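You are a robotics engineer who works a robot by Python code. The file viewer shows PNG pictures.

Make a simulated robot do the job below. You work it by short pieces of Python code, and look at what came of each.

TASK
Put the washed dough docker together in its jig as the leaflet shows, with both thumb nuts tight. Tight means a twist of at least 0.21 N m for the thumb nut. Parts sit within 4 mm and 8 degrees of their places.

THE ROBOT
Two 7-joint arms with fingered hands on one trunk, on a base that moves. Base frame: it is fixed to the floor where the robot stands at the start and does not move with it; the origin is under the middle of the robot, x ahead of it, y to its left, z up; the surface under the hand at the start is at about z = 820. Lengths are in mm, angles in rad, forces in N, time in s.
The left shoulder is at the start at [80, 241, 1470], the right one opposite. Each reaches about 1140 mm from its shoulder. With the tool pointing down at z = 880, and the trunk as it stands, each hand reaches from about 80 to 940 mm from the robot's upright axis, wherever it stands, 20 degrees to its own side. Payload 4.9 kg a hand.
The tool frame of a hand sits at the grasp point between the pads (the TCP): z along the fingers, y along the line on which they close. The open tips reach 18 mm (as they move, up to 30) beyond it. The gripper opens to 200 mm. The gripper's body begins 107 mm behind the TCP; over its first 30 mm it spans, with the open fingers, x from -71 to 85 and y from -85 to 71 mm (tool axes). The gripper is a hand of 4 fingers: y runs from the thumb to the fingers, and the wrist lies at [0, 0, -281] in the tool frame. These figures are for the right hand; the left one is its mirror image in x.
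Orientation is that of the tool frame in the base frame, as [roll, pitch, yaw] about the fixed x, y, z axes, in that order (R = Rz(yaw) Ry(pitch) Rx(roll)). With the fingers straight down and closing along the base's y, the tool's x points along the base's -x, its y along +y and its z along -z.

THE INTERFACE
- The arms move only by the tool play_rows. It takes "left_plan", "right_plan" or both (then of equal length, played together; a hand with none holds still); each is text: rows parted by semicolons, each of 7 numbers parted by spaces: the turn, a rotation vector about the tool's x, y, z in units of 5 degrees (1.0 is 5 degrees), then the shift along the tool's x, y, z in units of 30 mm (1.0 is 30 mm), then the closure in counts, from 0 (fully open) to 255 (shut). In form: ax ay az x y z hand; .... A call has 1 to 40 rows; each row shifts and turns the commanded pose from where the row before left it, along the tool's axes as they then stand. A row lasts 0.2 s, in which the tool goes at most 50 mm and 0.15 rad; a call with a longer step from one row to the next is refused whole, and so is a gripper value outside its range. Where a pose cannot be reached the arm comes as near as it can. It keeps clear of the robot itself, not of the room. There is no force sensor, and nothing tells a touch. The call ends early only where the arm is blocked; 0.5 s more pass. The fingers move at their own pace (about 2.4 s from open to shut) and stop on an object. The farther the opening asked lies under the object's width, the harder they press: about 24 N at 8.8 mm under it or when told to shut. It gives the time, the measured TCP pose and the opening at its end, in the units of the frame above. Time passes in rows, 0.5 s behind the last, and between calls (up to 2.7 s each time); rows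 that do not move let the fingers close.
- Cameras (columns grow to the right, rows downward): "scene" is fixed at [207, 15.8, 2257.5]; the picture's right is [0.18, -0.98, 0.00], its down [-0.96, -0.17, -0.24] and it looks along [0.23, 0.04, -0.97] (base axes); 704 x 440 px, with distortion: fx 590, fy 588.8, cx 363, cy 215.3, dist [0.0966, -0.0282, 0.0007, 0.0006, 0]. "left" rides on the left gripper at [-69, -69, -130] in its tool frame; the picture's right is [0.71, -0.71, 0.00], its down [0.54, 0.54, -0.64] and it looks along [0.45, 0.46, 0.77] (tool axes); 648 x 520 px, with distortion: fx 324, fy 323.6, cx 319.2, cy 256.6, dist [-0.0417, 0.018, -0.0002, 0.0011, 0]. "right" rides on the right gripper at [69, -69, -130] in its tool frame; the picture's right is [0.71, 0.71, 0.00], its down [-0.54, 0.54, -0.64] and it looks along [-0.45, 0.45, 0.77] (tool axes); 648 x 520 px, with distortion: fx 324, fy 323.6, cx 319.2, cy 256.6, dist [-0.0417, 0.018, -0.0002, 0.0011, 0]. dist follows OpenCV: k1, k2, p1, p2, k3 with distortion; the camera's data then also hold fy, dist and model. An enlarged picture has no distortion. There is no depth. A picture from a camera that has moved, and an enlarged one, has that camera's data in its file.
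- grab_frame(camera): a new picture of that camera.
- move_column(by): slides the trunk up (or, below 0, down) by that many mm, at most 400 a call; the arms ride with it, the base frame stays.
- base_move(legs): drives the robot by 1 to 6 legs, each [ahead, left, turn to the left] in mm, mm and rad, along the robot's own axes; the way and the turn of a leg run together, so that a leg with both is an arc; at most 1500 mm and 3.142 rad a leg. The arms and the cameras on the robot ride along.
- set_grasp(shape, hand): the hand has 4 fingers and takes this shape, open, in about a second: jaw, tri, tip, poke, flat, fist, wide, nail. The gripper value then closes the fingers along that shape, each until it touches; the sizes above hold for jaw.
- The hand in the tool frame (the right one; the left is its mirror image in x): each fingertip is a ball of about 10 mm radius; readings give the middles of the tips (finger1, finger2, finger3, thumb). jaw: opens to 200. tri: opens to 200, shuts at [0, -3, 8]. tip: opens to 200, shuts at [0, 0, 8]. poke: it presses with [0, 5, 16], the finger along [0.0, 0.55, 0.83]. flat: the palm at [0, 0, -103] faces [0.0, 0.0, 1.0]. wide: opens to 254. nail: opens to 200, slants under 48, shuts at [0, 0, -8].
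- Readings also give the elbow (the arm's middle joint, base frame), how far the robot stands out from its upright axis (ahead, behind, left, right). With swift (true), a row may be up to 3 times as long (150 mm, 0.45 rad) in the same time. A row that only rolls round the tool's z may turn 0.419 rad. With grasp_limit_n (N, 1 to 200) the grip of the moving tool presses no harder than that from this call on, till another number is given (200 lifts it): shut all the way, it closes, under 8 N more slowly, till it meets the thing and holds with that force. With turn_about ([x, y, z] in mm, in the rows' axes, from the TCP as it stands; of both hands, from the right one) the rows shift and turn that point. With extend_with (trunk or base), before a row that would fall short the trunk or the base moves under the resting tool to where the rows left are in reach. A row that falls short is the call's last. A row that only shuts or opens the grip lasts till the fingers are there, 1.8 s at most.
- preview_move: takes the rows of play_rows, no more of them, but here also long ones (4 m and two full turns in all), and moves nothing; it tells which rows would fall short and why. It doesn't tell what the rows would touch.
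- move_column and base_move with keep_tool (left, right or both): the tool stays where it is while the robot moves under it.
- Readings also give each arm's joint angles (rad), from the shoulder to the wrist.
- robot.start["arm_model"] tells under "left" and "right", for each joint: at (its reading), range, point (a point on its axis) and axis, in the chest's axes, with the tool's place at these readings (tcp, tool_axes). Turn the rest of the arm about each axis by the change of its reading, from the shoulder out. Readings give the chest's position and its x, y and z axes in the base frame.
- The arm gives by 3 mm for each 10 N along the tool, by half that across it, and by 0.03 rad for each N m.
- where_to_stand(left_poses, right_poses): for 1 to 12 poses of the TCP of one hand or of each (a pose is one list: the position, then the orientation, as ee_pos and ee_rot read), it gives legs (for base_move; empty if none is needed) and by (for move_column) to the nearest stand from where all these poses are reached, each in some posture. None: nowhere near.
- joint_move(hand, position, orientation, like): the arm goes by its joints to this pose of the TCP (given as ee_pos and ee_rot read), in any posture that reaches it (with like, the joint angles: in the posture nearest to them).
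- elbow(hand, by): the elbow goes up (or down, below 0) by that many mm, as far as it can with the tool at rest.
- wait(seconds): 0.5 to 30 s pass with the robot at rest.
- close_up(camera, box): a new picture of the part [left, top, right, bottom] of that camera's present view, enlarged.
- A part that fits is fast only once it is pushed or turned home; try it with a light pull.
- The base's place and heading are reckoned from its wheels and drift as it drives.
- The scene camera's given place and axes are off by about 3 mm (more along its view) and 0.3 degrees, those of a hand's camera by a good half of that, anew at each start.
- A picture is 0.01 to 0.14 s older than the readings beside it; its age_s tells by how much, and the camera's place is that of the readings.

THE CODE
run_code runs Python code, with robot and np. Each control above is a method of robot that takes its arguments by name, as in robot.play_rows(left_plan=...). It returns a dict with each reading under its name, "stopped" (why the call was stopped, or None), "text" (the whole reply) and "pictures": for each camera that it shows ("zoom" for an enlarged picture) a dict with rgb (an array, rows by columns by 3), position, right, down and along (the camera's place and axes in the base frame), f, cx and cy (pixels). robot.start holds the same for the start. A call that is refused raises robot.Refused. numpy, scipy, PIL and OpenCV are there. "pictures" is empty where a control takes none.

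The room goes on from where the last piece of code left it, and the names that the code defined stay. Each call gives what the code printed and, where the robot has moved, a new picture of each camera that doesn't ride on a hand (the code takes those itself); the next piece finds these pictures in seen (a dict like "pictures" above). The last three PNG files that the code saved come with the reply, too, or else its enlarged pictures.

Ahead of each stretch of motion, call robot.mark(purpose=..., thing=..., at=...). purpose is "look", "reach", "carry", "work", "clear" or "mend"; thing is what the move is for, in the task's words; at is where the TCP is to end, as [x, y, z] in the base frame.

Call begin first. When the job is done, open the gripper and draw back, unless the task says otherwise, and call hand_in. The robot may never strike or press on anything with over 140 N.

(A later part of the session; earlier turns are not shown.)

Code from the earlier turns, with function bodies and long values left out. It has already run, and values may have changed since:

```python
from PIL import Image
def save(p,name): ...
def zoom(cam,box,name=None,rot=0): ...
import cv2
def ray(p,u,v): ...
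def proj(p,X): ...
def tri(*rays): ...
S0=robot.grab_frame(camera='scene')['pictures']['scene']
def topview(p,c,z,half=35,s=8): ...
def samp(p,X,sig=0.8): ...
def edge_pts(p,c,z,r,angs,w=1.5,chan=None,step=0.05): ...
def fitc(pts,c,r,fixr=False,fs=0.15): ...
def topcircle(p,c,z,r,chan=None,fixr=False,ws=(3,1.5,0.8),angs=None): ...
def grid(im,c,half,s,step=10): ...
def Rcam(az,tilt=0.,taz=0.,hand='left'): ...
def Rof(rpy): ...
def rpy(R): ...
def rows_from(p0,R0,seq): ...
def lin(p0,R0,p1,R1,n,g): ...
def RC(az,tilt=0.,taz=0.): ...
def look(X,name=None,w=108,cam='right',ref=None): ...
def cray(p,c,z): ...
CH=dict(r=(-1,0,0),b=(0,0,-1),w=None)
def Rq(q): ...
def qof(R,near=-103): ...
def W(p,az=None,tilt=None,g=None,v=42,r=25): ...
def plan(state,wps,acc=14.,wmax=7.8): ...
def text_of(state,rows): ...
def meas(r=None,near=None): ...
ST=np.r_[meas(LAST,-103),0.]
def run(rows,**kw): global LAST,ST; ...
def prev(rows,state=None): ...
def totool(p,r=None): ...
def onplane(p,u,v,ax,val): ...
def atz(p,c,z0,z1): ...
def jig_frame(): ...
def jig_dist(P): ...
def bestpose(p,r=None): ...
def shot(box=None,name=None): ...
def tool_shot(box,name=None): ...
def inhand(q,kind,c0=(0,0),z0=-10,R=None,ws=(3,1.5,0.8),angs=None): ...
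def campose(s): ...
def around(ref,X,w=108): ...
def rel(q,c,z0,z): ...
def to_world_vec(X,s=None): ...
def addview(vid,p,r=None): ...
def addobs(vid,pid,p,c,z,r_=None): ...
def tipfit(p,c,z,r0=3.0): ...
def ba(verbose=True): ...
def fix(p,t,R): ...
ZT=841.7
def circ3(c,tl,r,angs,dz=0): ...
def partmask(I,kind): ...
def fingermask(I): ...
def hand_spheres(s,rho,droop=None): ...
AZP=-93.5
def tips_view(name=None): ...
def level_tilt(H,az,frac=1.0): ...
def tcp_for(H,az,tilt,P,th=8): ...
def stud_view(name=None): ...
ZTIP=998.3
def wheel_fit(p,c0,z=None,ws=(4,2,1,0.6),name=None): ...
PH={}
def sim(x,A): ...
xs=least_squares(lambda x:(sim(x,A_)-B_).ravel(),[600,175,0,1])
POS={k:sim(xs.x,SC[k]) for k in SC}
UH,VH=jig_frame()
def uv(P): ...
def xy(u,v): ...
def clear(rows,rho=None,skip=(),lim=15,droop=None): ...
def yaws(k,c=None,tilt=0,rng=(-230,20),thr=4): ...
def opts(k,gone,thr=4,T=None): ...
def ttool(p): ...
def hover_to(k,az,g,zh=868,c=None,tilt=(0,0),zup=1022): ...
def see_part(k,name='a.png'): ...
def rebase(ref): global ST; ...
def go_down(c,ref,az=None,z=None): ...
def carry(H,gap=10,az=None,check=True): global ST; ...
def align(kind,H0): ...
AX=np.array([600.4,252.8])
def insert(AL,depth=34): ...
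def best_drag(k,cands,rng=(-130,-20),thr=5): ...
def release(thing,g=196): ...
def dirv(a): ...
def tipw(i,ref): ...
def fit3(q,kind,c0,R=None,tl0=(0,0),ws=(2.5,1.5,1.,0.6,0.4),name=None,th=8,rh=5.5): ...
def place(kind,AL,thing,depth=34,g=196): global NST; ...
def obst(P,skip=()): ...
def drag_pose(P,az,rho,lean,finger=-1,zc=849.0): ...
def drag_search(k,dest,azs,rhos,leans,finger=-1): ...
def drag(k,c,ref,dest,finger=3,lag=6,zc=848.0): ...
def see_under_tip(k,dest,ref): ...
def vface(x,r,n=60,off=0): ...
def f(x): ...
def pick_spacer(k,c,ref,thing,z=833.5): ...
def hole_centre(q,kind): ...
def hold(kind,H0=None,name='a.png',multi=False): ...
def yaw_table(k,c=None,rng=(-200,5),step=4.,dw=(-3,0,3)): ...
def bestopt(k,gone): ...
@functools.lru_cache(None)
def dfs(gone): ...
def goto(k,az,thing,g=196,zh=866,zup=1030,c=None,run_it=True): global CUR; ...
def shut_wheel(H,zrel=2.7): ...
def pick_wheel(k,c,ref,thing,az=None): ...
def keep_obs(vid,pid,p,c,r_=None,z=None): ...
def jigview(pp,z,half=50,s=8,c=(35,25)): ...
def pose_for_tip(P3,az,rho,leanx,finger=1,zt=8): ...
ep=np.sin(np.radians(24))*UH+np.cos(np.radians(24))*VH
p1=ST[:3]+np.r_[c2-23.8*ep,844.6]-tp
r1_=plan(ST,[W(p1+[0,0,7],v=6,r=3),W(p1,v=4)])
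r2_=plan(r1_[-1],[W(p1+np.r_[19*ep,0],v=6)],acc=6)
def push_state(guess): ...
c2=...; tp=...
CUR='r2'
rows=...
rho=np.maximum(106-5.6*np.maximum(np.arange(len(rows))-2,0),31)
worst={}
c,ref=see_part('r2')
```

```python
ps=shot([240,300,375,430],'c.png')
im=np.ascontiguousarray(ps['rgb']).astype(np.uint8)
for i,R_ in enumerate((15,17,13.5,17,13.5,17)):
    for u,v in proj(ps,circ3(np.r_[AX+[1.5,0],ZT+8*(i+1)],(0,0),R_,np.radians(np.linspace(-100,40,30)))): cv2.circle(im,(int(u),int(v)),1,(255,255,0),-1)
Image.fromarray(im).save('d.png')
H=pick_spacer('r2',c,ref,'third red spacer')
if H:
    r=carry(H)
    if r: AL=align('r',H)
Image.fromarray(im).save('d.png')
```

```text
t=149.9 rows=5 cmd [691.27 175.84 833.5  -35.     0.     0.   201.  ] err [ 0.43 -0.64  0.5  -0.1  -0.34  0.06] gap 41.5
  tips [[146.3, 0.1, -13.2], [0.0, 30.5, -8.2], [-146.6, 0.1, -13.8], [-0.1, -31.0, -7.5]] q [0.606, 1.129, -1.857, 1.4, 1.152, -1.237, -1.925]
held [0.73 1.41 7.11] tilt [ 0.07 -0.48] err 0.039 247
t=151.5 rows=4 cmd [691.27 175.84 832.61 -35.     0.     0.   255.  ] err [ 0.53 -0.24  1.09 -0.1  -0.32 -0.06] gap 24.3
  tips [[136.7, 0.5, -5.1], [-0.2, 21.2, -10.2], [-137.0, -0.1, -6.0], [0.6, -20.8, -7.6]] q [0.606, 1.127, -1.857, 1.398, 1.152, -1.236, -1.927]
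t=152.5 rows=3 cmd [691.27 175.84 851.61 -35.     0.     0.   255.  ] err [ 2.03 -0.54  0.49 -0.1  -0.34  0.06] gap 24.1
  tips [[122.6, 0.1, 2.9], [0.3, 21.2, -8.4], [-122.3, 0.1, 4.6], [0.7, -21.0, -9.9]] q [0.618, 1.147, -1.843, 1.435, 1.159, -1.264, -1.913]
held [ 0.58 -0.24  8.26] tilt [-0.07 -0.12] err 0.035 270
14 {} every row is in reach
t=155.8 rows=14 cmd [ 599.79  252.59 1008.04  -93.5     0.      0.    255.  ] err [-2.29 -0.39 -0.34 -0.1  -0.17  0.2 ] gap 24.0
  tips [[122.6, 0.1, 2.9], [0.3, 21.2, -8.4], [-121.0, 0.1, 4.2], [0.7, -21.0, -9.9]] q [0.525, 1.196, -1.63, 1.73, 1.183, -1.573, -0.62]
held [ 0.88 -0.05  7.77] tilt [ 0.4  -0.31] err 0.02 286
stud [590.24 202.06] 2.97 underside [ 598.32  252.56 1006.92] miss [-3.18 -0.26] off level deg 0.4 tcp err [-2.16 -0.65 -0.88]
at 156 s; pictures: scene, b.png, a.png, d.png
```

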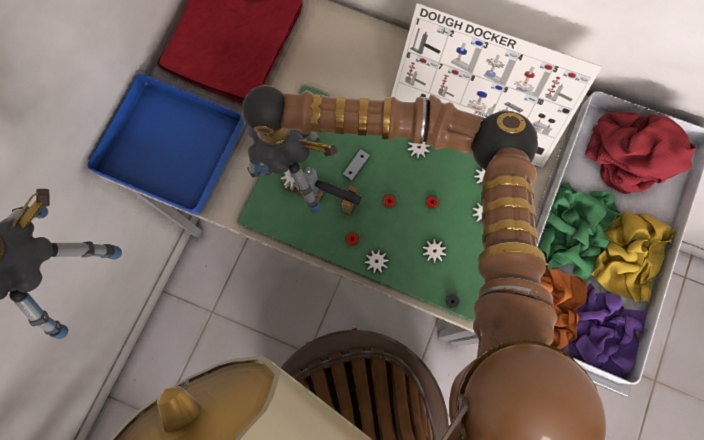

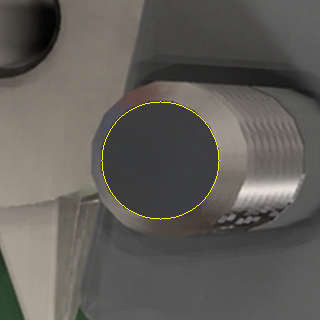

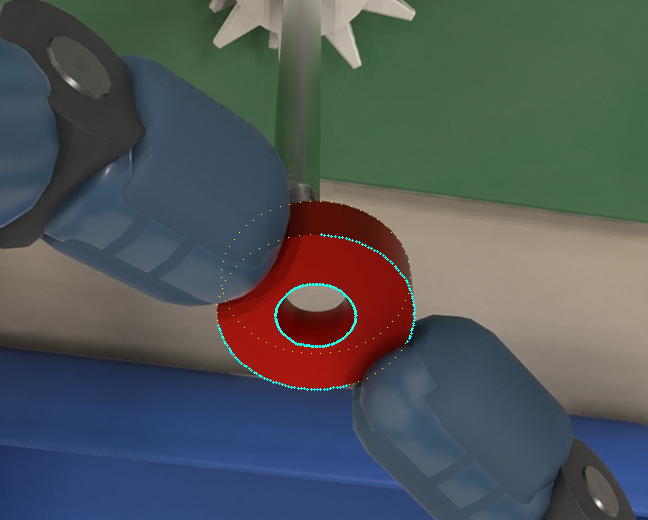

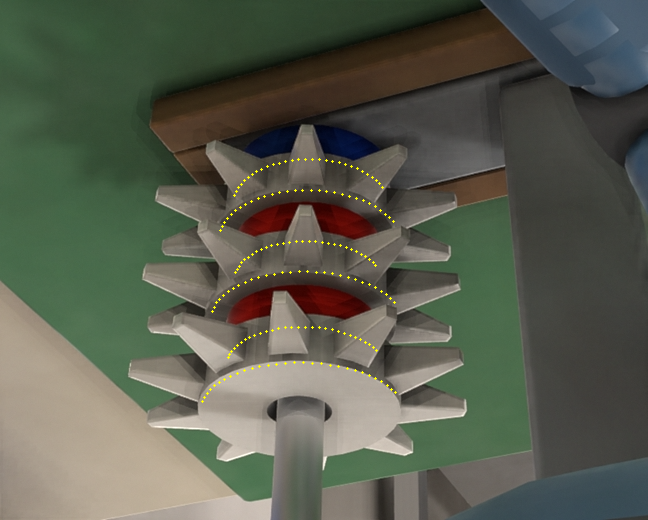

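```python
def settle_over(kind,AL):
    if np.linalg.norm(AL['miss'])>2.2 and AL['ok'] and np.linalg.norm(AL['miss'])<7:
        g=AL['under'][2]-ZTIP
        run(plan(ST,[W(ST[:3]-np.r_[AL['miss'],g-5],v=3)])); AL=align(kind,AL['H'])
    return AL
def insert(AL,depth=34):
    p1=ST[:3]-np.r_[AL['miss'],0]; g=AL['under'][2]-ZTIP
    rows=plan(ST,[W(p1+[0,0,-(g-3)],v=4,r=1.0),W(p1+[0,0,-g-min(8,depth-2)],v=5,r=3),W(p1+[0,0,-g-depth],v=12)])
    print(clear(rows,23,skip=(CUR,),lim=4))
    return run(rows)
AL=settle_over('r',AL)
ok=place('r',AL,'third red spacer')
TAB={k:yaw_table(k) for k in POS if k not in ('pl',)}
for k in TAB: print(k,[(o[0],o[1],o[2]) for o in opts(k,set(),2)][:9])
```

```text
t=156.4 rows=2 cmd [ 602.97  252.86 1004.42  -93.5     0.      0.    255.  ] err [-2.47  0.84 -1.52  0.02 -0.22  0.08] gap 24.0
  tips [[122.6, 0.1, 2.9], [0.3, 21.2, -8.4], [-121.0, 0.1, 4.2], [0.7, -21.0, -9.9]] q [0.524, 1.192, -1.632, 1.714, 1.18, -1.566, -0.632]
held [ 0.9  -0.03  7.72] tilt [ 0.41 -0.33] err 0.02 286
stud [589.19 202.63] 2.98 underside [ 601.33  253.86 1002.27] miss [0.88 0.47] off level deg 0.5 tcp err [-2.33  0.36 -1.87]
{}
t=157.9 rows=5 cmd [602.09 252.39 966.45 -93.5    0.     0.   255.  ] err [-0.39 -0.29 -2.45  0.02 -0.27  0.04] gap 24.0
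  tips [[122.6, 0.1, 2.9], [-0.6, 20.5, -8.7], [-121.0, 0.1, 4.2], [0.7, -21.0, -9.9]] q [0.524, 1.147, -1.667, 1.674, 1.131, -1.524, -0.654]
held [ 0.94 -0.03  7.9 ] tilt [0.2  0.05] err 0.018 226
t=159.6 rows=1 cmd [602.09 252.39 966.45 -93.5    0.     0.   196.  ] err [-0.59  0.01 -2.55  0.02 -0.27  0.04] gap 47.8
  tips [[146.4, 0.5, -12.5], [-1.1, 33.0, -8.8], [-144.8, 0.2, -11.9], [0.0, -31.9, -7.8]] q [0.524, 1.147, -1.667, 1.674, 1.131, -1.524, -0.654]
w2 []
w4 [(-74.6, 4.4, 'bin'), (-71.6, 2.3, 'bin'), (-38.6, 5.7, 'bin'), (-35.6, 6.7, 'w5'), (-32.6, 4.8, 'leaflet')]
w5 [(-96.8, 3.4, 'bin'), (-162.8, 4.2, 'w6'), (-18.8, 2.2, 'bin')]
w6 [(-92.8, 6.8, 'n2'), (-89.8, 5.3, 'r5'), (-86.8, 2.2, 'r5'), (-56.8, 21.4, 'r7'), (-53.8, 15.1, 'r7'), (-50.8, 8.5, 'r7'), (-158.8, 12.5, 'w5'), (-161.8, 6.1, 'w5')]
w7 [(-68.9, 20.6, 'r4'), (-65.9, 22.3, 'r4'), (-62.9, 24.4, 'r4'), (-170.9, 6.8, 'r4'), (-173.9, 7.3, 'r4'), (-176.9, 8.0, 'r4')]
r4 [(-76.0, 2.6, 'jig'), (-72.0, 4.2, 'w7'), (-68.0, 4.0, 'handle')]
r5 [(-60.0, 3.2, 'pl')]
r6 [(-92.0, 14.8, 'w2'), (-96.0, 5.6, 'w2'), (-88.0, 24.2, 'w2'), (-84.0, 23.5, 'r7'), (-80.0, 20.5, 'r7'), (-76.0, 20.4, 'r7'), (-72.0, 17.5, 'w5'), (-68.0, 9.0, 'w5'), (-144.0, 5.3, 'w6')]
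r7 []
b1 [(-144.0, 5.3, 'stack'), (-148.0, 6.2, 'n1'), (-152.0, 2.7, 'n1')]
n1 [(-92.0, 6.1, 'support'), (-96.0, 11.9, 'support'), (-88.0, 4.8, 'pl'), (-100.0, 4.2, 'jig'), (-36.0, 6.2, 'stack'), (-32.0, 10.1, 'b1'), (-28.0, 6.9, 'b1'), (-24.0, 4.0, 'b1')]
n2 [(-128.0, 5.8, 'w6'), (-132.0, 14.0, 'w6'), (-136.0, 22.1, 'w6'), (-140.0, 25, ''), (-144.0, 25, ''), (-148.0, 22.4, 'r7'), (-152.0, 12.4, 'r7'), (-156.0, 2.5, 'r7'), (-16.0, 4.1, 'bin')]
at 160 s; pictures: scene, b.png, a.png, c.png
```

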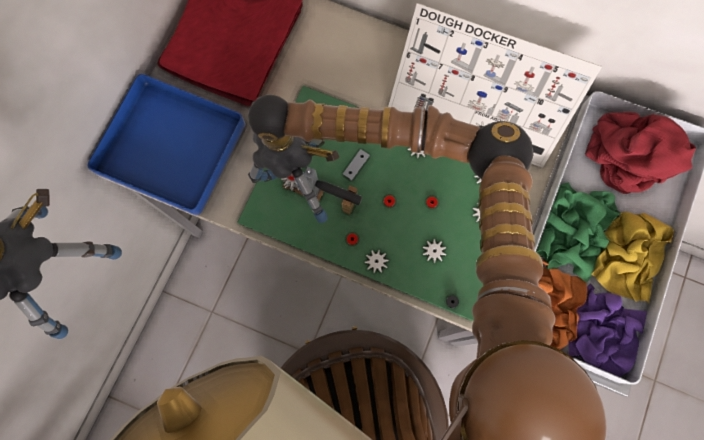

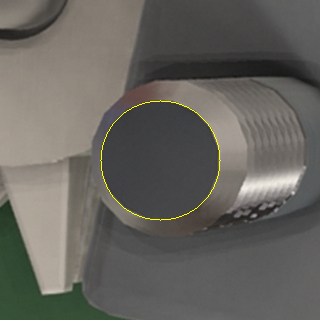

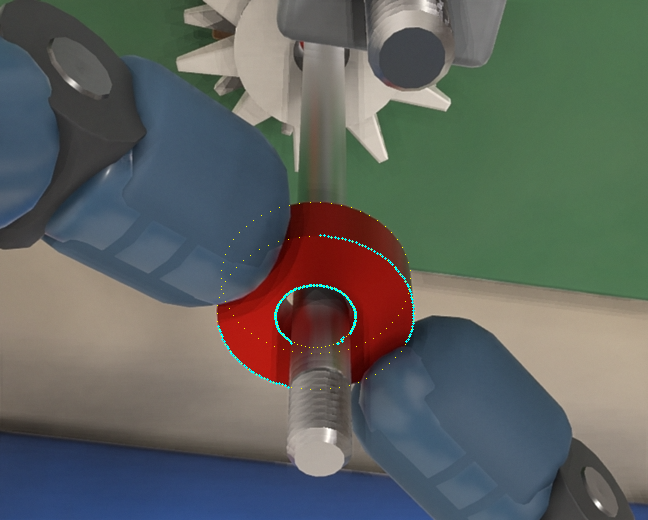

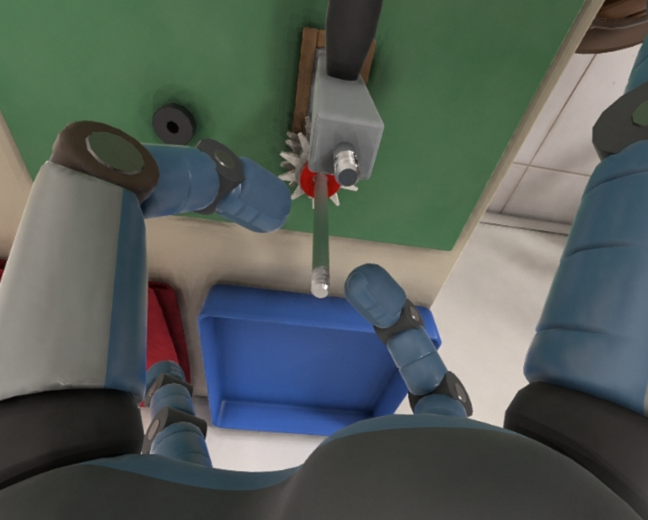

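```python
def fetch(k,az,thing,**kw):
    o=goto(k,az,thing,g=196 if k[0]=='w' else 200,**kw)
    if not o: return None
    c,ref=o
    if np.linalg.norm(c-POS[k])>4: print('MOVED?'); return None
    if k[0]=='w':
        aze=PH[k]+18-45; aze=az+((aze-az+18)%36-18)
        H=pick_wheel(k,c,ref,thing,az=az+np.clip(aze-az,-1,1))
    else: H=pick_spacer(k,c,ref,thing)
    if not H: return None
    if not carry(H): return None
    return settle_over(k[0],align(k[0],H))
AL=fetch('w7',-65.9,'fourth spiked wheel')
```

```text
16 {} every row is in reach
t=163.4 rows=16 cmd [437.18  16.66 866.   -65.9    0.     0.   196.  ] err [ 0.42 -1.16 -0.1   0.15 -0.15 -0.13] gap 47.8
  tips [[146.4, 0.5, -12.5], [-1.1, 33.0, -8.8], [-146.3, 0.1, -13.7], [0.0, -31.9, -7.8]] q [1.056, 1.141, -2.262, 2.232, 0.791, -1.367, -0.904]
w7 spikes [438.77  17.  ] hole [438.8   16.83] phase 33.3 was [437.18  16.66] 33.1
tcp [436.73  15.2  865.69] offset [2.07 1.62]
t=164.5 rows=4 cmd [438.8   16.83 840.3  -65.72   0.     0.   196.  ] err [ 0.6   1.27  0.5  -0.15 -0.19  0.07] gap 47.8
  tips [[146.4, 0.5, -12.5], [-1.1, 33.0, -8.8], [-146.3, 0.1, -13.7], [0.0, -31.9, -7.8]] q [1.047, 1.117, -2.286, 2.173, 0.768, -1.332, -0.916]
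held [-0.99  0.5   1.61] tilt [0.26 0.03] err 0.039 303
t=167.2 rows=8 cmd [437.93  15.72 840.21 -65.72   0.     0.   255.  ] err [ 0.67  1.28  0.59 -0.15 -0.21  0.02] gap 28.1
  tips [[126.2, 0.3, 0.6], [-0.1, 23.3, -7.6], [-125.0, 0.4, 1.6], [0.7, -23.4, -8.3]] q [1.049, 1.119, -2.288, 2.18, 0.766, -1.333, -0.913]
t=168.4 rows=3 cmd [437.93  15.72 857.21 -65.72   0.     0.   255.  ] err [ 1.37  2.38  1.19 -0.15 -0.21  0.02] gap 28.1
  tips [[122.4, 0.1, 3.5], [-0.1, 23.3, -7.6], [-122.1, -0.1, 2.8], [0.7, -23.4, -8.3]] q [1.047, 1.134, -2.267, 2.211, 0.785, -1.356, -0.904]
held [-0.46 -0.15  1.87] tilt [-0.06 -0.63] err 0.047 229
16 {} every row is in reach
t=171.9 rows=16 cmd [ 600.57  253.16 1014.43  -93.5     0.      0.    255.  ] err [-0.67 -2.46 -0.13 -0.16 -0.06  0.15] gap 28.1
  tips [[122.4, 0.1, 3.5], [-0.1, 23.3, -7.6], [-122.1, -0.1, 2.8], [0.7, -23.4, -8.3]] q [0.527, 1.185, -1.606, 1.728, 1.183, -1.597, -0.634]
held [-0.23 -0.06  1.57] tilt [ 0.07 -0.91] err 0.036 283
stud [589.5  201.84] 2.98 underside [ 599.03  250.91 1007.79] miss [-1.72 -1.7 ] off level deg 0.8 tcp err [-1.5  -2.13 -0.2 ]
t=172.6 rows=2 cmd [ 602.29  254.86 1009.93  -93.5     0.      0.    255.  ] err [-2.59 -2.36 -0.13  0.07  0.03  0.14] gap 28.1
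  tips [[122.4, 0.1, 3.5], [-0.1, 23.3, -7.6], [-122.1, -0.1, 2.8], [0.7, -23.4, -8.3]] q [0.522, 1.196, -1.616, 1.717, 1.19, -1.583, -0.635]
held [-0.27 -0.1   1.65] tilt [ 0.03 -0.87] err 0.039 284
stud [588.17 201.83] 2.98 underside [ 599.92  252.75 1003.46] miss [0.49 0.15] off level deg 0.8 tcp err [-2.33 -1.92 -0.12]
at 173 s; pictures: scene, b.png, a.png
```

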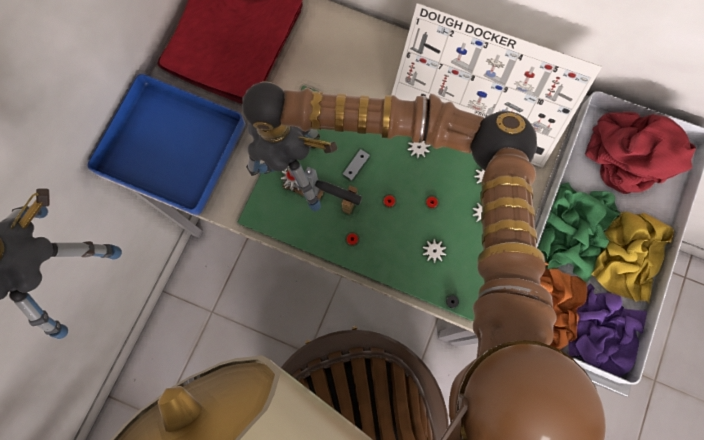

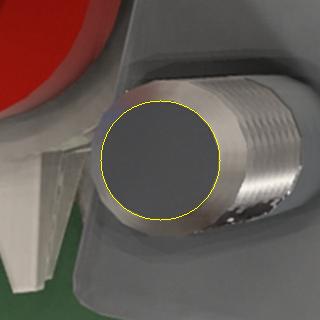

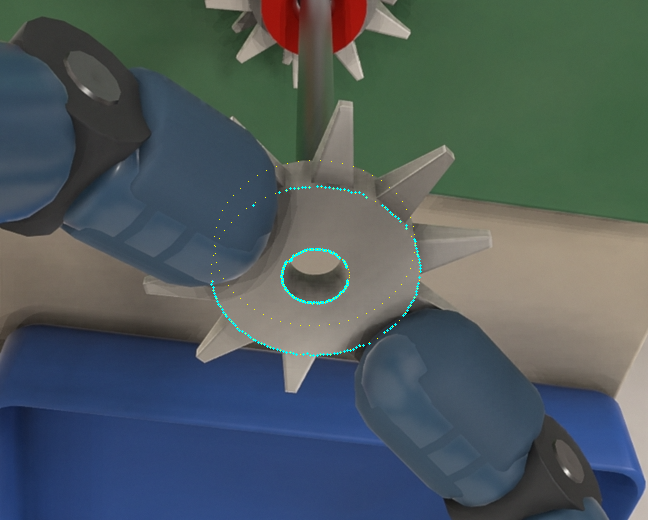

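```python
ok=place('w',AL,'fourth spiked wheel')
AXC=AX+[1.0,0.8]
def carry(H,gap=9,az=None,check=True):
    global ST
    az=AZP if az is None else az
    ST[:3]=H['t']
    tl=level_tilt(H,az)
    if np.hypot(*tl)<2: tl=np.zeros(2)
    tg=tcp_for(H,az,tl,np.r_[AXC,ZTIP+gap])
    p=ST[:3].copy(); L=np.linalg.norm(tg[:2]-p[:2]); e=(tg[:2]-p[:2])/L
    zup=tg[2]+22
    wps=[W(p+[0,0,22],v=12,r=8),W(np.r_[p[:2]+e*max(0,(L-200))*0.4,zup+5],az=ST[3]+0.45*(az-ST[3]),v=36,r=70),W(np.r_[tg[:2],zup],az=az,tilt=tl,v=40,r=14),W(tg,v=10)]
    rows=plan(ST,wps,acc=10)
    cl=clear(rows[2:],23,skip=(CUR,),lim=9); pv=prev(rows); print(len(rows),cl,pv)
    if check and (min([v[0] for v in cl.values()]+[9])<3 or 'every row' not in pv): print('NOT RUN'); return None
    return run(rows)
if ok:
    o4=opts('r4',set(),2,yaw_table('r4',step=2.)); print(o4)
```

```text
{}
t=174.2 rows=6 cmd [601.8  254.71 970.77 -93.5    0.     0.   255.  ] err [-0.1  -2.11 -1.77  0.02  0.07  0.18] gap 28.1
  tips [[122.4, 0.1, 3.5], [-0.1, 23.3, -7.6], [-122.1, -0.1, 2.8], [0.7, -23.4, -8.3]] q [0.52, 1.148, -1.653, 1.674, 1.138, -1.538, -0.658]
held [-0.36 -0.17  1.78] tilt [ 0.09 -0.69] err 0.041 249
t=175.5 rows=1 cmd [601.8  254.71 970.77 -93.5    0.     0.   196.  ] err [-0.1  -2.11 -1.27  0.02 -0.02  0.11] gap 47.0
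  tips [[145.4, -0.7, -13.0], [0.2, 31.7, -8.1], [-145.4, 0.4, -12.6], [-0.4, -33.7, -7.6]] q [0.52, 1.148, -1.653, 1.676, 1.138, -1.538, -0.658]
[(-76.0, 2.6, 'jig'), (-74.0, 7.4, 'jig'), (-72.0, 8.5, 'handle'), (-70.0, 6.2, 'handle'), (-68.0, 4.0, 'handle'), (-156.0, 2.2, 'handle'), (-180.0, 3.2, 'support'), (0.0, 3.2, 'support')]
at 176 s; pictures: scene, a.png, c.png
```

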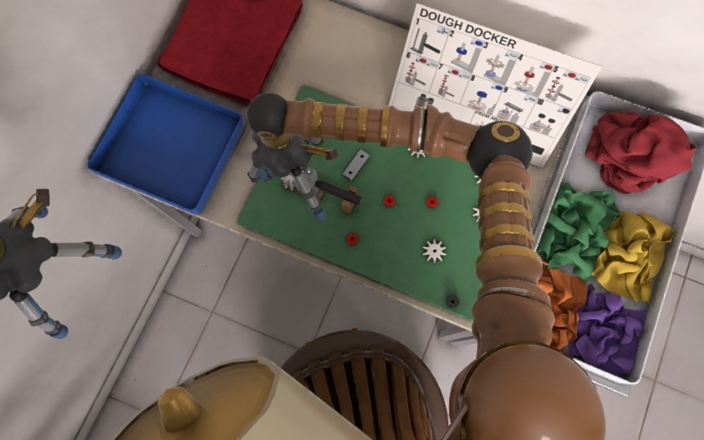

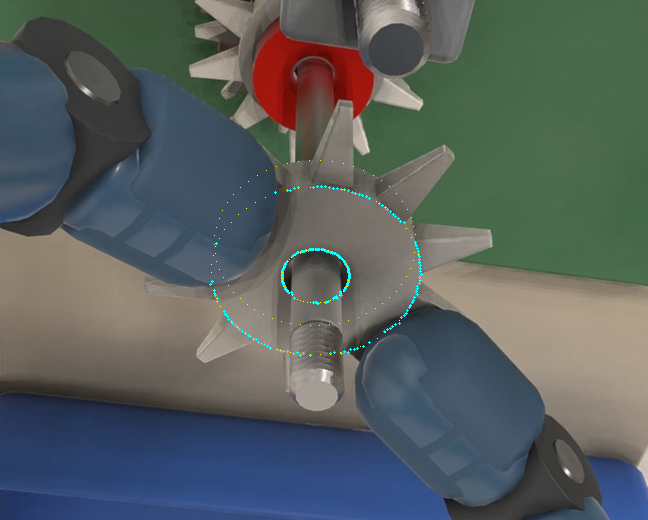

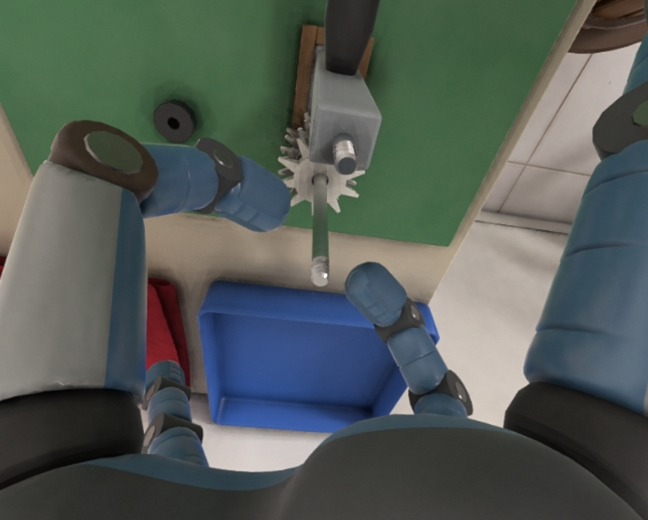

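```python
AL=fetch('r4',-71.5,'fourth red spacer')
```

```text
14 {'axle': (9.2, 'f3', 6), 'handle': (9.3, 'th', 13)} every row is in reach
t=178.7 rows=14 cmd [480.52  84.81 866.   -71.5    0.     0.   200.  ] err [-0.92 -0.01 -0.4  -0.04 -0.08  0.04] gap 43.0
  tips [[146.2, -0.2, -13.9], [0.2, 31.7, -8.1], [-146.4, 0.5, -12.9], [0.4, -31.0, -7.7]] q [0.913, 1.08, -2.096, 2.068, 0.88, -1.405, -0.871]
r4 [481.96  84.27] 13.49 0.005 was [480.52  84.81]
tcp [480.05  84.4  865.04] offset [ 1.91 -0.14]
t=180.0 rows=5 cmd [481.96  84.27 833.5  -71.5    0.     0.   200.  ] err [ 0.54 -1.37  2.6  -0.04 -0.08  0.04] gap 43.0
  tips [[146.2, -0.2, -13.9], [0.2, 31.7, -8.1], [-146.4, 0.5, -12.9], [0.4, -31.0, -7.7]] q [0.913, 1.052, -2.133, 2.009, 0.846, -1.36, -0.892]
held [1.42 0.86 7.25] tilt [-0.1  -0.04] err 0.037 242
t=182.1 rows=4 cmd [482.28  84.92 832.75 -71.5    0.     0.   255.  ] err [-0.18 -2.62  3.35 -0.04 -0.08  0.04] gap 22.1
  tips [[134.2, 0.1, -3.4], [0.1, 22.0, -7.9], [-134.3, -0.1, -4.3], [0.4, -19.1, -7.6]] q [0.913, 1.054, -2.131, 2.009, 0.85, -1.361, -0.894]
t=183.1 rows=3 cmd [482.28  84.92 851.75 -71.5    0.     0.   255.  ] err [ 0.92  0.58  1.15 -0.04 -0.08  0.04] gap 22.1
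  tips [[120.2, 0.0, 4.2], [0.1, 22.0, -7.9], [-122.5, -0.4, 3.2], [0.4, -19.1, -7.6]] q [0.911, 1.07, -2.107, 2.039, 0.869, -1.386, -0.883]
held [1.35 0.77 7.56] tilt [0.25 0.01] err 0.02 246
15 {'post': (8.4, 'f3', 2), 'handle': (8.3, 'th', 0)} every row is in reach
t=186.4 rows=15 cmd [ 600.92  252.11 1007.74  -93.5     0.      0.    255.  ] err [-2.22 -0.01 -0.74  0.19 -0.36 -0.28] gap 22.1
  tips [[120.2, 0.0, 4.2], [0.1, 22.0, -7.9], [-122.5, -0.4, 3.2], [0.4, -19.1, -7.6]] q [0.527, 1.171, -1.607, 1.723, 1.164, -1.59, -0.642]
held [1.66 0.98 7.04] tilt [ 0.66 -0.09] err 0.02 285
stud [588.9  202.08] 2.98 underside [ 599.52  254.91 1005.64] miss [-0.63  2.07] off level deg 0.8 tcp err [-1.94  0.9  -1.15]
at 186 s; pictures: scene, b.png, a.png
```

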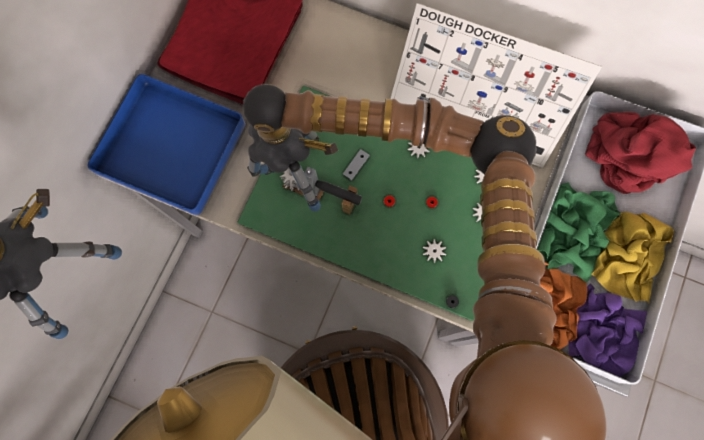

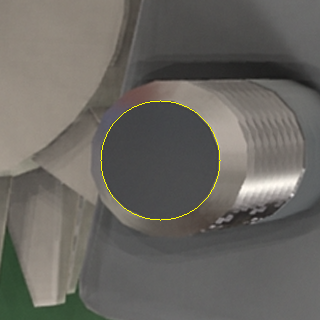

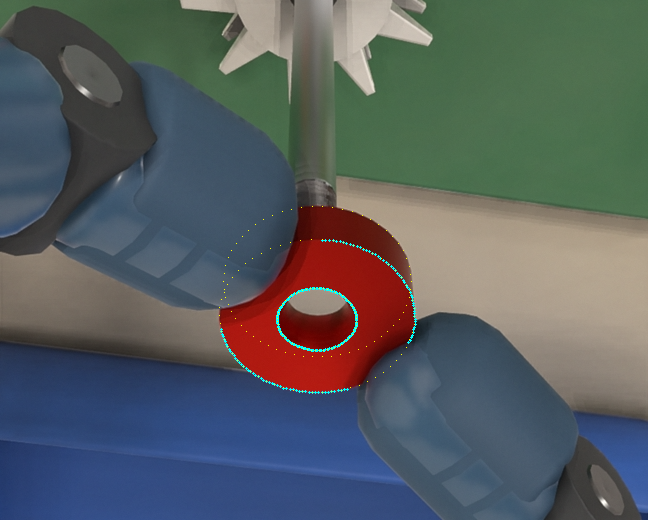

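```python
ok=place('r',AL,'fourth red spacer')
if ok:
    print(opts('w6',set(),2,yaw_table('w6')))
    o=goto('w6',-54.5,'fifth spiked wheel')
```

```text
{}
t=188.1 rows=6 cmd [601.55 250.04 966.4  -93.5    0.     0.   255.  ] err [ 0.05 -0.54 -1.1   0.19 -0.36 -0.28] gap 21.4
  tips [[120.2, 0.0, 4.2], [0.3, 20.2, -8.6], [-122.5, -0.4, 3.2], [0.4, -19.1, -7.6]] q [0.534, 1.136, -1.656, 1.684, 1.121, -1.534, -0.665]
held [2.9  0.27 4.81] tilt [ 9.45 -4.75] err 0.029 226
t=189.5 rows=1 cmd [601.55 250.04 966.4  -93.5    0.     0.   196.  ] err [-0.65 -1.24  0.8   0.19 -0.36 -0.28] gap 47.1
  tips [[144.4, 0.5, -12.9], [1.1, 32.3, -7.5], [-141.2, 0.2, -9.6], [-0.2, -32.7, -8.0]] q [0.536, 1.134, -1.656, 1.686, 1.121, -1.534, -0.663]
[(-92.8, 6.8, 'n2'), (-89.8, 5.3, 'r5'), (-86.8, 2.2, 'r5'), (-56.8, 21.4, 'r7'), (-53.8, 15.1, 'r7'), (-50.8, 8.5, 'r7'), (-158.8, 12.5, 'w5'), (-161.8, 6.1, 'w5'), (-20.8, 17.3, 'r7'), (-17.8, 18.0, 'w5'), (-14.8, 11.1, 'w5'), (-194.8, 11.1, 'w5'), (-197.8, 18.0, 'w5'), (-200.8, 17.3, 'r7')]
18 {} every row is in reach
t=193.6 rows=18 cmd [ 487.9  -117.57  866.    -54.5     0.      0.    196.  ] err [ 0.1   0.87 -0.5  -0.02 -0.28 -0.07] gap 47.3
  tips [[143.7, -0.1, -11.6], [1.1, 32.3, -7.5], [-139.4, -0.1, -8.3], [-0.2, -32.7, -8.0]] q [1.408, 1.255, -2.325, 2.248, 0.812, -1.251, -1.422]
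w6 spikes [ 488.6  -116.85] hole [ 488.93 -117.1 ] phase 9.4 was [ 487.9  -117.57] 9.2
tcp [ 487.86 -116.73  865.9 ] offset [ 1.08 -0.37]
at 194 s; pictures: scene, c.png, a.png, b.png
```

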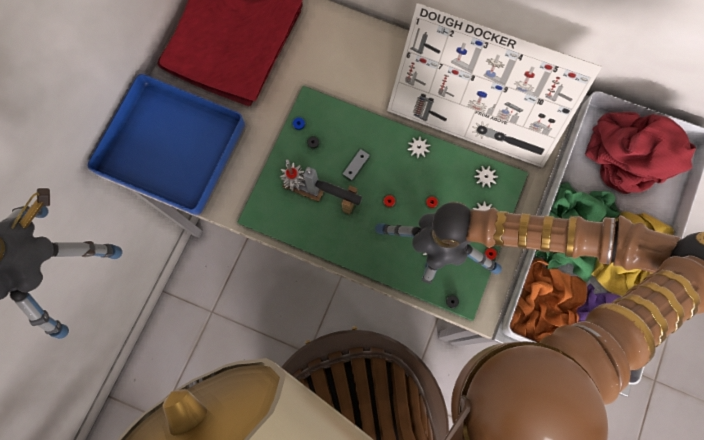

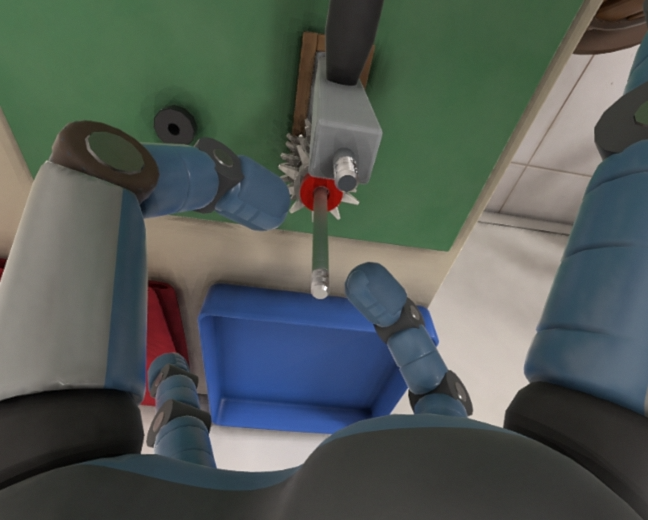

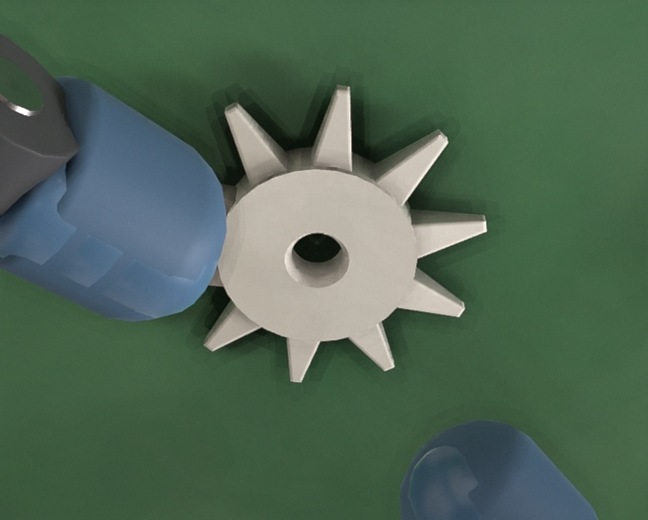

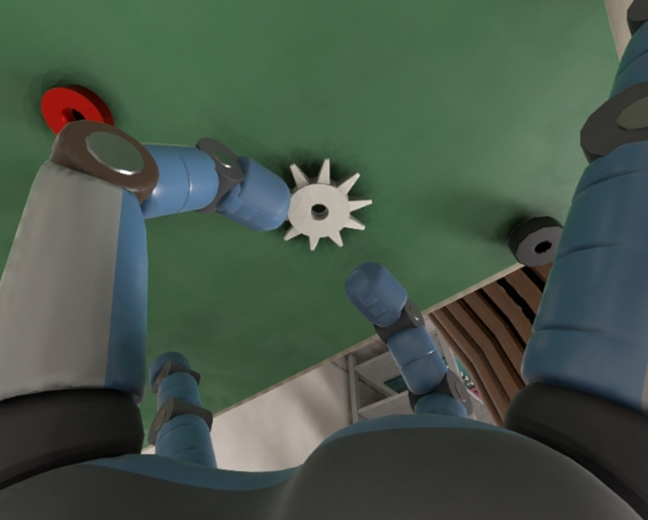

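```python
pn=shot([450,180,600,300],'a.png')
zn=zoom('scene',[400,265,512,335],'b.png')
def sceneray(u,v):
    o_,d_=ray(S0,u,v); A=np.r_[sim(xs.x,(o_+d_*(845-o_[2])/d_[2])[:2]),842]; B=np.r_[sim(xs.x,(o_+d_*(945-o_[2])/d_[2])[:2]),942]
    return A,(B-A)/np.linalg.norm(B-A)
print(tri(ray(o[1],543,248),sceneray(452,300.5)))
```

```text
(array([ 375.04, -175.58,  850.34]), [0.8879576932781995, 0.8879576932781457])
at 194 s; pictures: a.png, b.png
```

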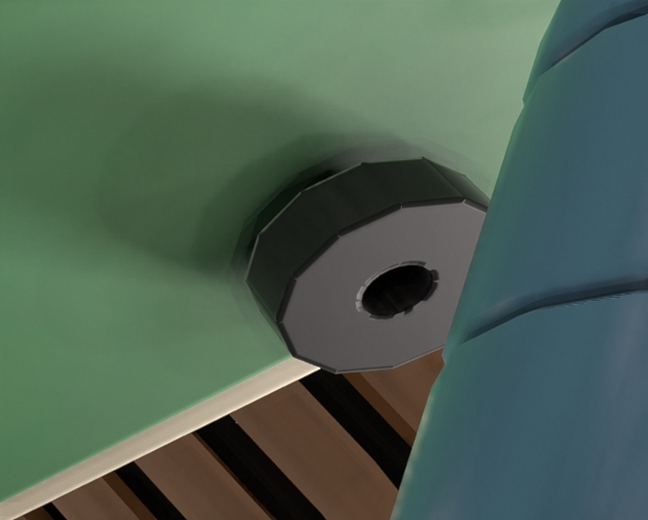

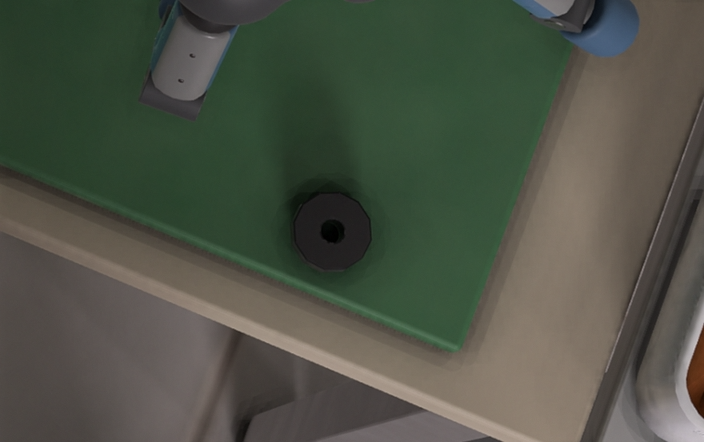

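```python
POS['n2']=np.array([375.5,-175.6])
def settle_over(kind,AL):
    if np.linalg.norm(AL['miss'])>1.6 and AL['ok'] and np.linalg.norm(AL['miss'])<7:
        g=AL['under'][2]-ZTIP
        run(plan(ST,[W(ST[:3]-np.r_[0.85*AL['miss'],g-4.5],v=3)])); AL=align(kind,AL['H'])
    return AL
H=pick_wheel('w6',*o,'fifth spiked wheel',az=-53.8)
if H and carry(H): AL=settle_over('w',align('w',H))
```

```text
t=194.6 rows=4 cmd [ 488.93 -117.1   840.3   -53.8     0.      0.    196.  ] err [ 1.17 -1.2   0.4  -0.26 -0.21 -0.02] gap 47.3
  tips [[143.7, -0.1, -11.6], [1.1, 32.3, -7.5], [-139.4, -0.1, -8.3], [-0.2, -32.7, -8.0]] q [1.396, 1.23, -2.353, 2.194, 0.787, -1.216, -1.438]
held [-0.76  0.41  0.75] tilt [0.33 0.2 ] err 0.038 320
t=196.8 rows=8 cmd [ 488.41 -118.19  839.35  -53.8     0.      0.    255.  ] err [-0.81 -0.81 -0.55 -0.26 -0.33 -0.01] gap 26.2
  tips [[135.0, -0.1, -3.6], [-0.7, 21.9, -8.2], [-136.3, 1.0, -5.9], [0.2, -25.3, -8.1]] q [1.401, 1.232, -2.358, 2.197, 0.782, -1.215, -1.438]
t=198.5 rows=3 cmd [ 488.41 -118.19  856.35  -53.8     0.      0.    255.  ] err [ 1.19  0.29  0.15 -0.26 -0.21 -0.02] gap 26.2
  tips [[130.6, 0.4, -1.8], [-0.7, 21.9, -8.2], [-132.2, -0.3, -2.6], [0.6, -24.3, -7.8]] q [1.4, 1.251, -2.339, 2.227, 0.803, -1.23, -1.429]
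held [ 1.82 -1.67  1.13] tilt [-0.2 -1.2] err 0.045 274
18 {} every row is in reach
t=202.6 rows=18 cmd [ 598.79  253.55 1014.17  -93.5     0.      0.    255.  ] err [-1.49  1.45 -0.27  0.3  -0.31 -0.08] gap 25.9
  tips [[128.8, -0.1, -0.8], [0.8, 21.4, -7.3], [-130.7, 0.5, -1.7], [0.6, -24.3, -7.8]] q [0.52, 1.18, -1.604, 1.73, 1.171, -1.595, -0.632]
held [ 1.62 -1.79  0.78] tilt [-0.71 -1.43] err 0.034 291
stud [589.65 201.88] 2.99 underside [ 599.76  255.43 1007.29] miss [-1.15  2.79] off level deg 1.9 tcp err [-1.69  2.06  0.32]
t=203.4 rows=2 cmd [ 599.76  251.18 1009.68  -93.5     0.      0.    255.  ] err [-1.56  0.62 -0.98 -0.21 -0.28 -0.2 ] gap 25.9
  tips [[130.6, 0.2, -1.9], [0.8, 21.4, -7.3], [-132.3, 0.5, -1.7], [0.6, -24.3, -7.8]] q [0.527, 1.175, -1.609, 1.728, 1.164, -1.593, -0.628]
held [ 1.56 -1.85  0.89] tilt [-0.71 -1.37] err 0.037 282
stud [588.99 201.43] 2.96 underside [ 600.49  251.82 1001.49] miss [ 0.25 -0.38] off level deg 1.8 tcp err [-1.91  0.94 -1.09]
at 203 s; pictures: scene, b.png, a.png
```

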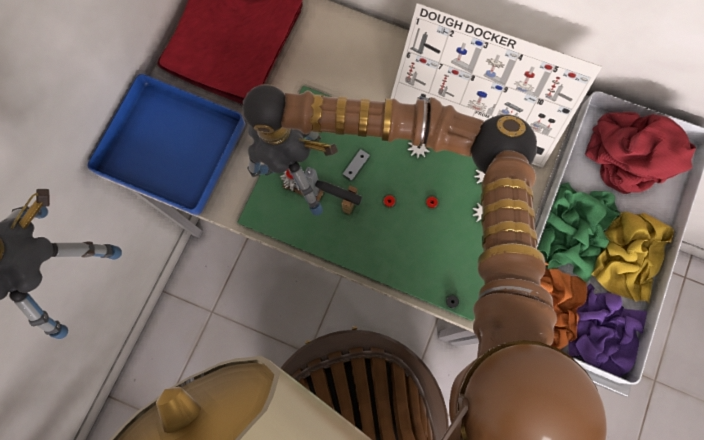

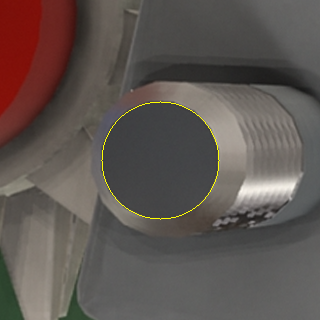

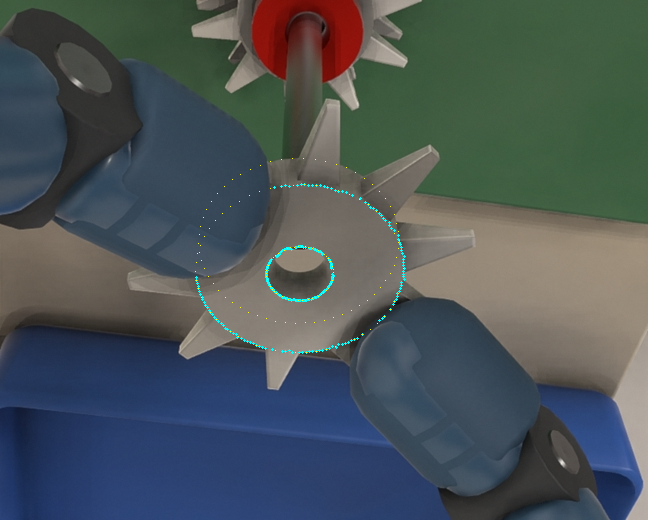

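```python
AXC=AX+[1.0,0.2]
ok=place('w',AL,'fifth spiked wheel')
if ok:
    for k in ('r5','r6','w5','w4','w2'): print(k,opts(k,set(),2,yaw_table(k))[:12])
    AL=fetch('r6',-86,'fifth red spacer')
```

```text
{}
t=205.6 rows=5 cmd [599.51 251.56 972.49 -93.5    0.     0.   255.  ] err [-1.01  0.44  1.31 -0.21 -0.27 -0.04] gap 25.9
  tips [[130.6, 0.2, -1.9], [0.8, 21.4, -7.3], [-132.3, 0.5, -1.7], [0.6, -24.3, -7.8]] q [0.527, 1.134, -1.641, 1.689, 1.121, -1.555, -0.649]
held [ 1.64 -1.92  0.9 ] tilt [-0.54 -1.72] err 0.041 245
t=207.1 rows=1 cmd [599.51 251.56 972.49 -93.5    0.     0.   196.  ] err [-0.51  0.24  1.51 -0.21 -0.19 -0.13] gap 46.7
  tips [[143.7, 0.0, -12.6], [-0.5, 32.6, -6.8], [-143.5, 0.2, -11.2], [-0.5, -33.7, -8.4]] q [0.527, 1.134, -1.641, 1.689, 1.121, -1.555, -0.651]
r5 [(-60.0, 3.2, 'pl'), (-168.0, 4.4, 'w2'), (-172.0, 10.9, 'handle'), (-176.0, 5.7, 'handle'), (4.0, 5.7, 'handle')]
r6 [(-92.0, 14.8, 'w2'), (-96.0, 5.6, 'w2'), (-88.0, 24.2, 'w2'), (-84.0, 23.5, 'r7'), (-80.0, 20.5, 'r7'), (-76.0, 20.4, 'r7'), (-72.0, 17.5, 'w5'), (-68.0, 9.0, 'w5'), (-132.0, 8.5, 'w2'), (-136.0, 17.8, 'w2'), (-140.0, 25, ''), (-144.0, 25, '')]
w5 [(-96.8, 3.4, 'bin'), (-162.8, 13.4, 'leaflet'), (-165.8, 15.3, 'leaflet'), (-18.8, 2.2, 'bin'), (-168.8, 17.5, 'leaflet')]
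w4 [(-74.6, 4.4, 'bin'), (-71.6, 2.3, 'bin'), (-38.6, 5.7, 'bin'), (-35.6, 6.7, 'w5'), (-32.6, 4.8, 'leaflet')]
w2 []
17 {} every row is in reach
t=211.3 rows=17 cmd [607.58 -92.8  866.   -86.     0.     0.   200.  ] err [-0.28 -1.    0.1   0.14 -0.29 -0.28] gap 42.4
  tips [[145.8, -0.2, -12.6], [-0.4, 31.9, -8.5], [-146.5, -0.2, -14.1], [0.8, -31.5, -8.3]] q [1.356, 1.129, -2.065, 1.984, 0.951, -1.339, -1.155]
r6 [608.65 -93.07] 13.49 0.003 was [607.58 -92.8 ]
tcp [608.14 -94.32 865.26] offset [0.51 1.25]
t=212.8 rows=5 cmd [608.65 -93.07 833.5  -86.     0.     0.   200.  ] err [ 0.55 -0.33 -0.4   0.14 -0.21 -0.19] gap 42.4
  tips [[145.8, -0.2, -12.6], [-0.4, 31.9, -8.5], [-146.5, -0.2, -14.1], [0.8, -31.5, -8.3]] q [1.346, 1.096, -2.098, 1.923, 0.918, -1.299, -1.171]
held [0.03 0.3  7.83] tilt [-0.09  0.4 ] err 0.034 199
t=214.2 rows=4 cmd [608.65 -93.07 833.33 -86.     0.     0.   255.  ] err [ 0.25  1.47  0.17  0.14 -0.12 -0.28] gap 23.2
  tips [[140.5, 0.0, -8.5], [0.4, 21.4, -7.9], [-139.9, -0.2, -8.1], [-0.2, -20.0, -7.2]] q [1.344, 1.094, -2.098, 1.92, 0.918, -1.297, -1.171]
t=215.3 rows=3 cmd [608.65 -93.07 852.33 -86.     0.     0.   255.  ] err [ 0.15  1.07  1.97  0.14 -0.14 -0.11] gap 22.2
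  tips [[122.3, 0.4, 2.8], [0.4, 21.4, -7.9], [-122.1, -0.2, 4.5], [-0.2, -20.0, -7.2]] q [1.344, 1.115, -2.075, 1.958, 0.939, -1.328, -1.157]
held [-0.48  0.28  7.79] tilt [0.78 0.31] err 0.023 192
17 {} every row is in reach
t=219.9 rows=17 cmd [ 602.05  253.05 1007.51  -93.5     0.      0.    255.  ] err [-2.15 -0.45 -0.31  0.02 -0.11 -0.22] gap 22.3
  tips [[120.8, -0.2, 4.0], [0.4, 21.4, -7.9], [-122.1, -0.2, 4.5], [-0.2, -20.0, -7.2]] q [0.527, 1.173, -1.607, 1.717, 1.168, -1.588, -0.642]
held [0.01 0.58 7.14] tilt [ 1.08 -0.19] err 0.022 285
stud [588.92 201.95] 2.97 underside [ 599.73  253.55 1006.19] miss [-0.44  0.84] off level deg 1.2 tcp err [-1.86 -0.08 -0.46]
at 220 s; pictures: scene, c.png, b.png, a.png
```

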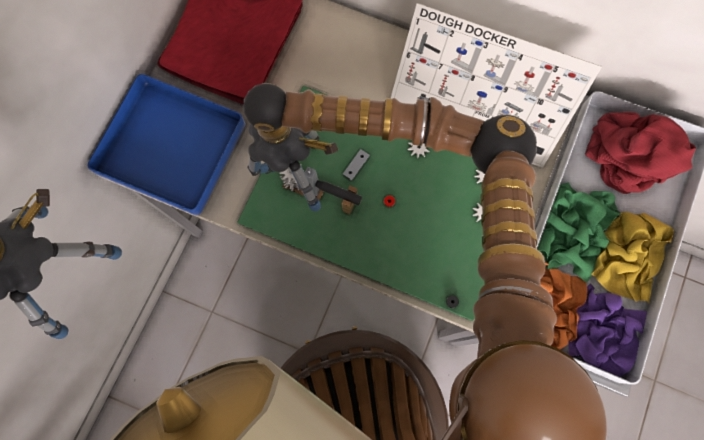

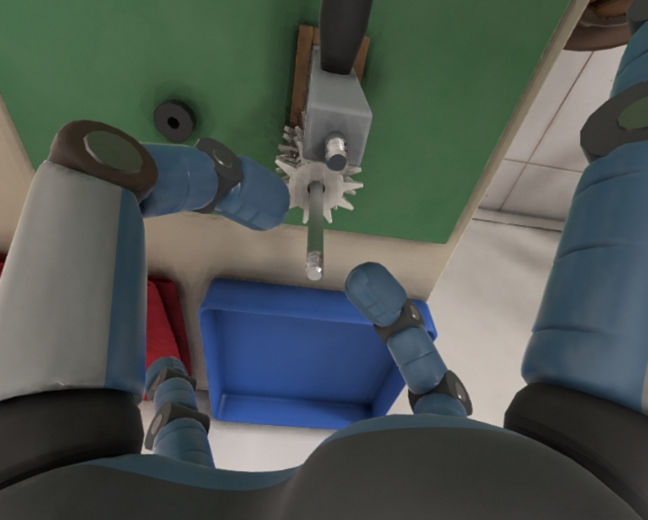

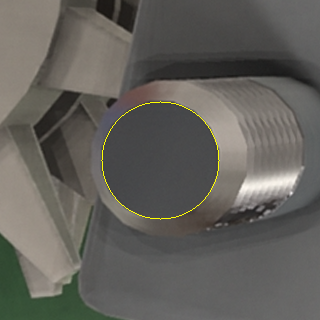

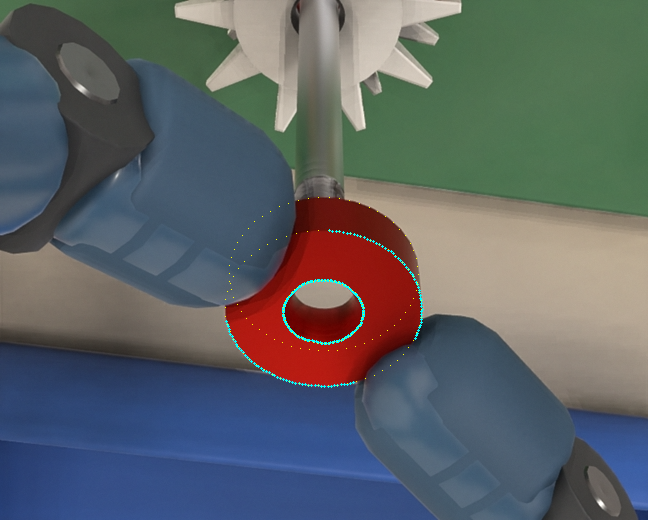

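```python
ok=place('r',AL,'fifth red spacer')
if ok: o=goto('w5',-165.5,'sixth spiked wheel')
```

```text
{}
t=221.6 rows=6 cmd [602.49 252.22 965.61 -93.5    0.     0.   255.  ] err [ 0.51 -0.62 -1.31  0.02 -0.11 -0.05] gap 21.6
  tips [[131.2, -0.1, -2.0], [0.3, 21.7, -6.7], [-131.1, -0.2, -3.0], [0.1, -19.1, -8.3]] q [0.527, 1.126, -1.646, 1.667, 1.117, -1.541, -0.672]
held [-0.4   1.08  6.84] tilt [-2.87  1.87] err 0.019 227
t=223.1 rows=1 cmd [602.49 252.22 965.61 -93.5    0.     0.   196.  ] err [ 0.31 -0.42 -1.01  0.02 -0.19 -0.13] gap 47.5
  tips [[145.2, 0.2, -12.6], [-0.2, 33.0, -7.6], [-145.0, 0.2, -12.2], [0.2, -33.3, -8.0]] q [0.527, 1.126, -1.646, 1.669, 1.117, -1.541, -0.67]
20 {} every row is in reach
t=228.3 rows=20 cmd [ 604.59 -223.02  866.   -165.5     0.      0.    196.  ] err [-0.29 -0.68 -0.4  -0.19  0.02 -0.19] gap 47.3
  tips [[146.1, -0.8, -12.6], [-0.2, 33.0, -7.6], [-145.9, -0.7, -13.3], [0.2, -33.3, -8.0]] q [1.717, 1.047, -2.03, 2.005, 0.902, -1.428, -0.115]
w5 spikes [ 603.77 -222.07] hole [ 603.79 -222.1 ] phase 5.3 was [ 604.59 -223.02] 5.2
tcp [ 604.27 -223.82  865.56] offset [-0.49  1.72]
at 228 s; pictures: scene, c.png, a.png, b.png
```

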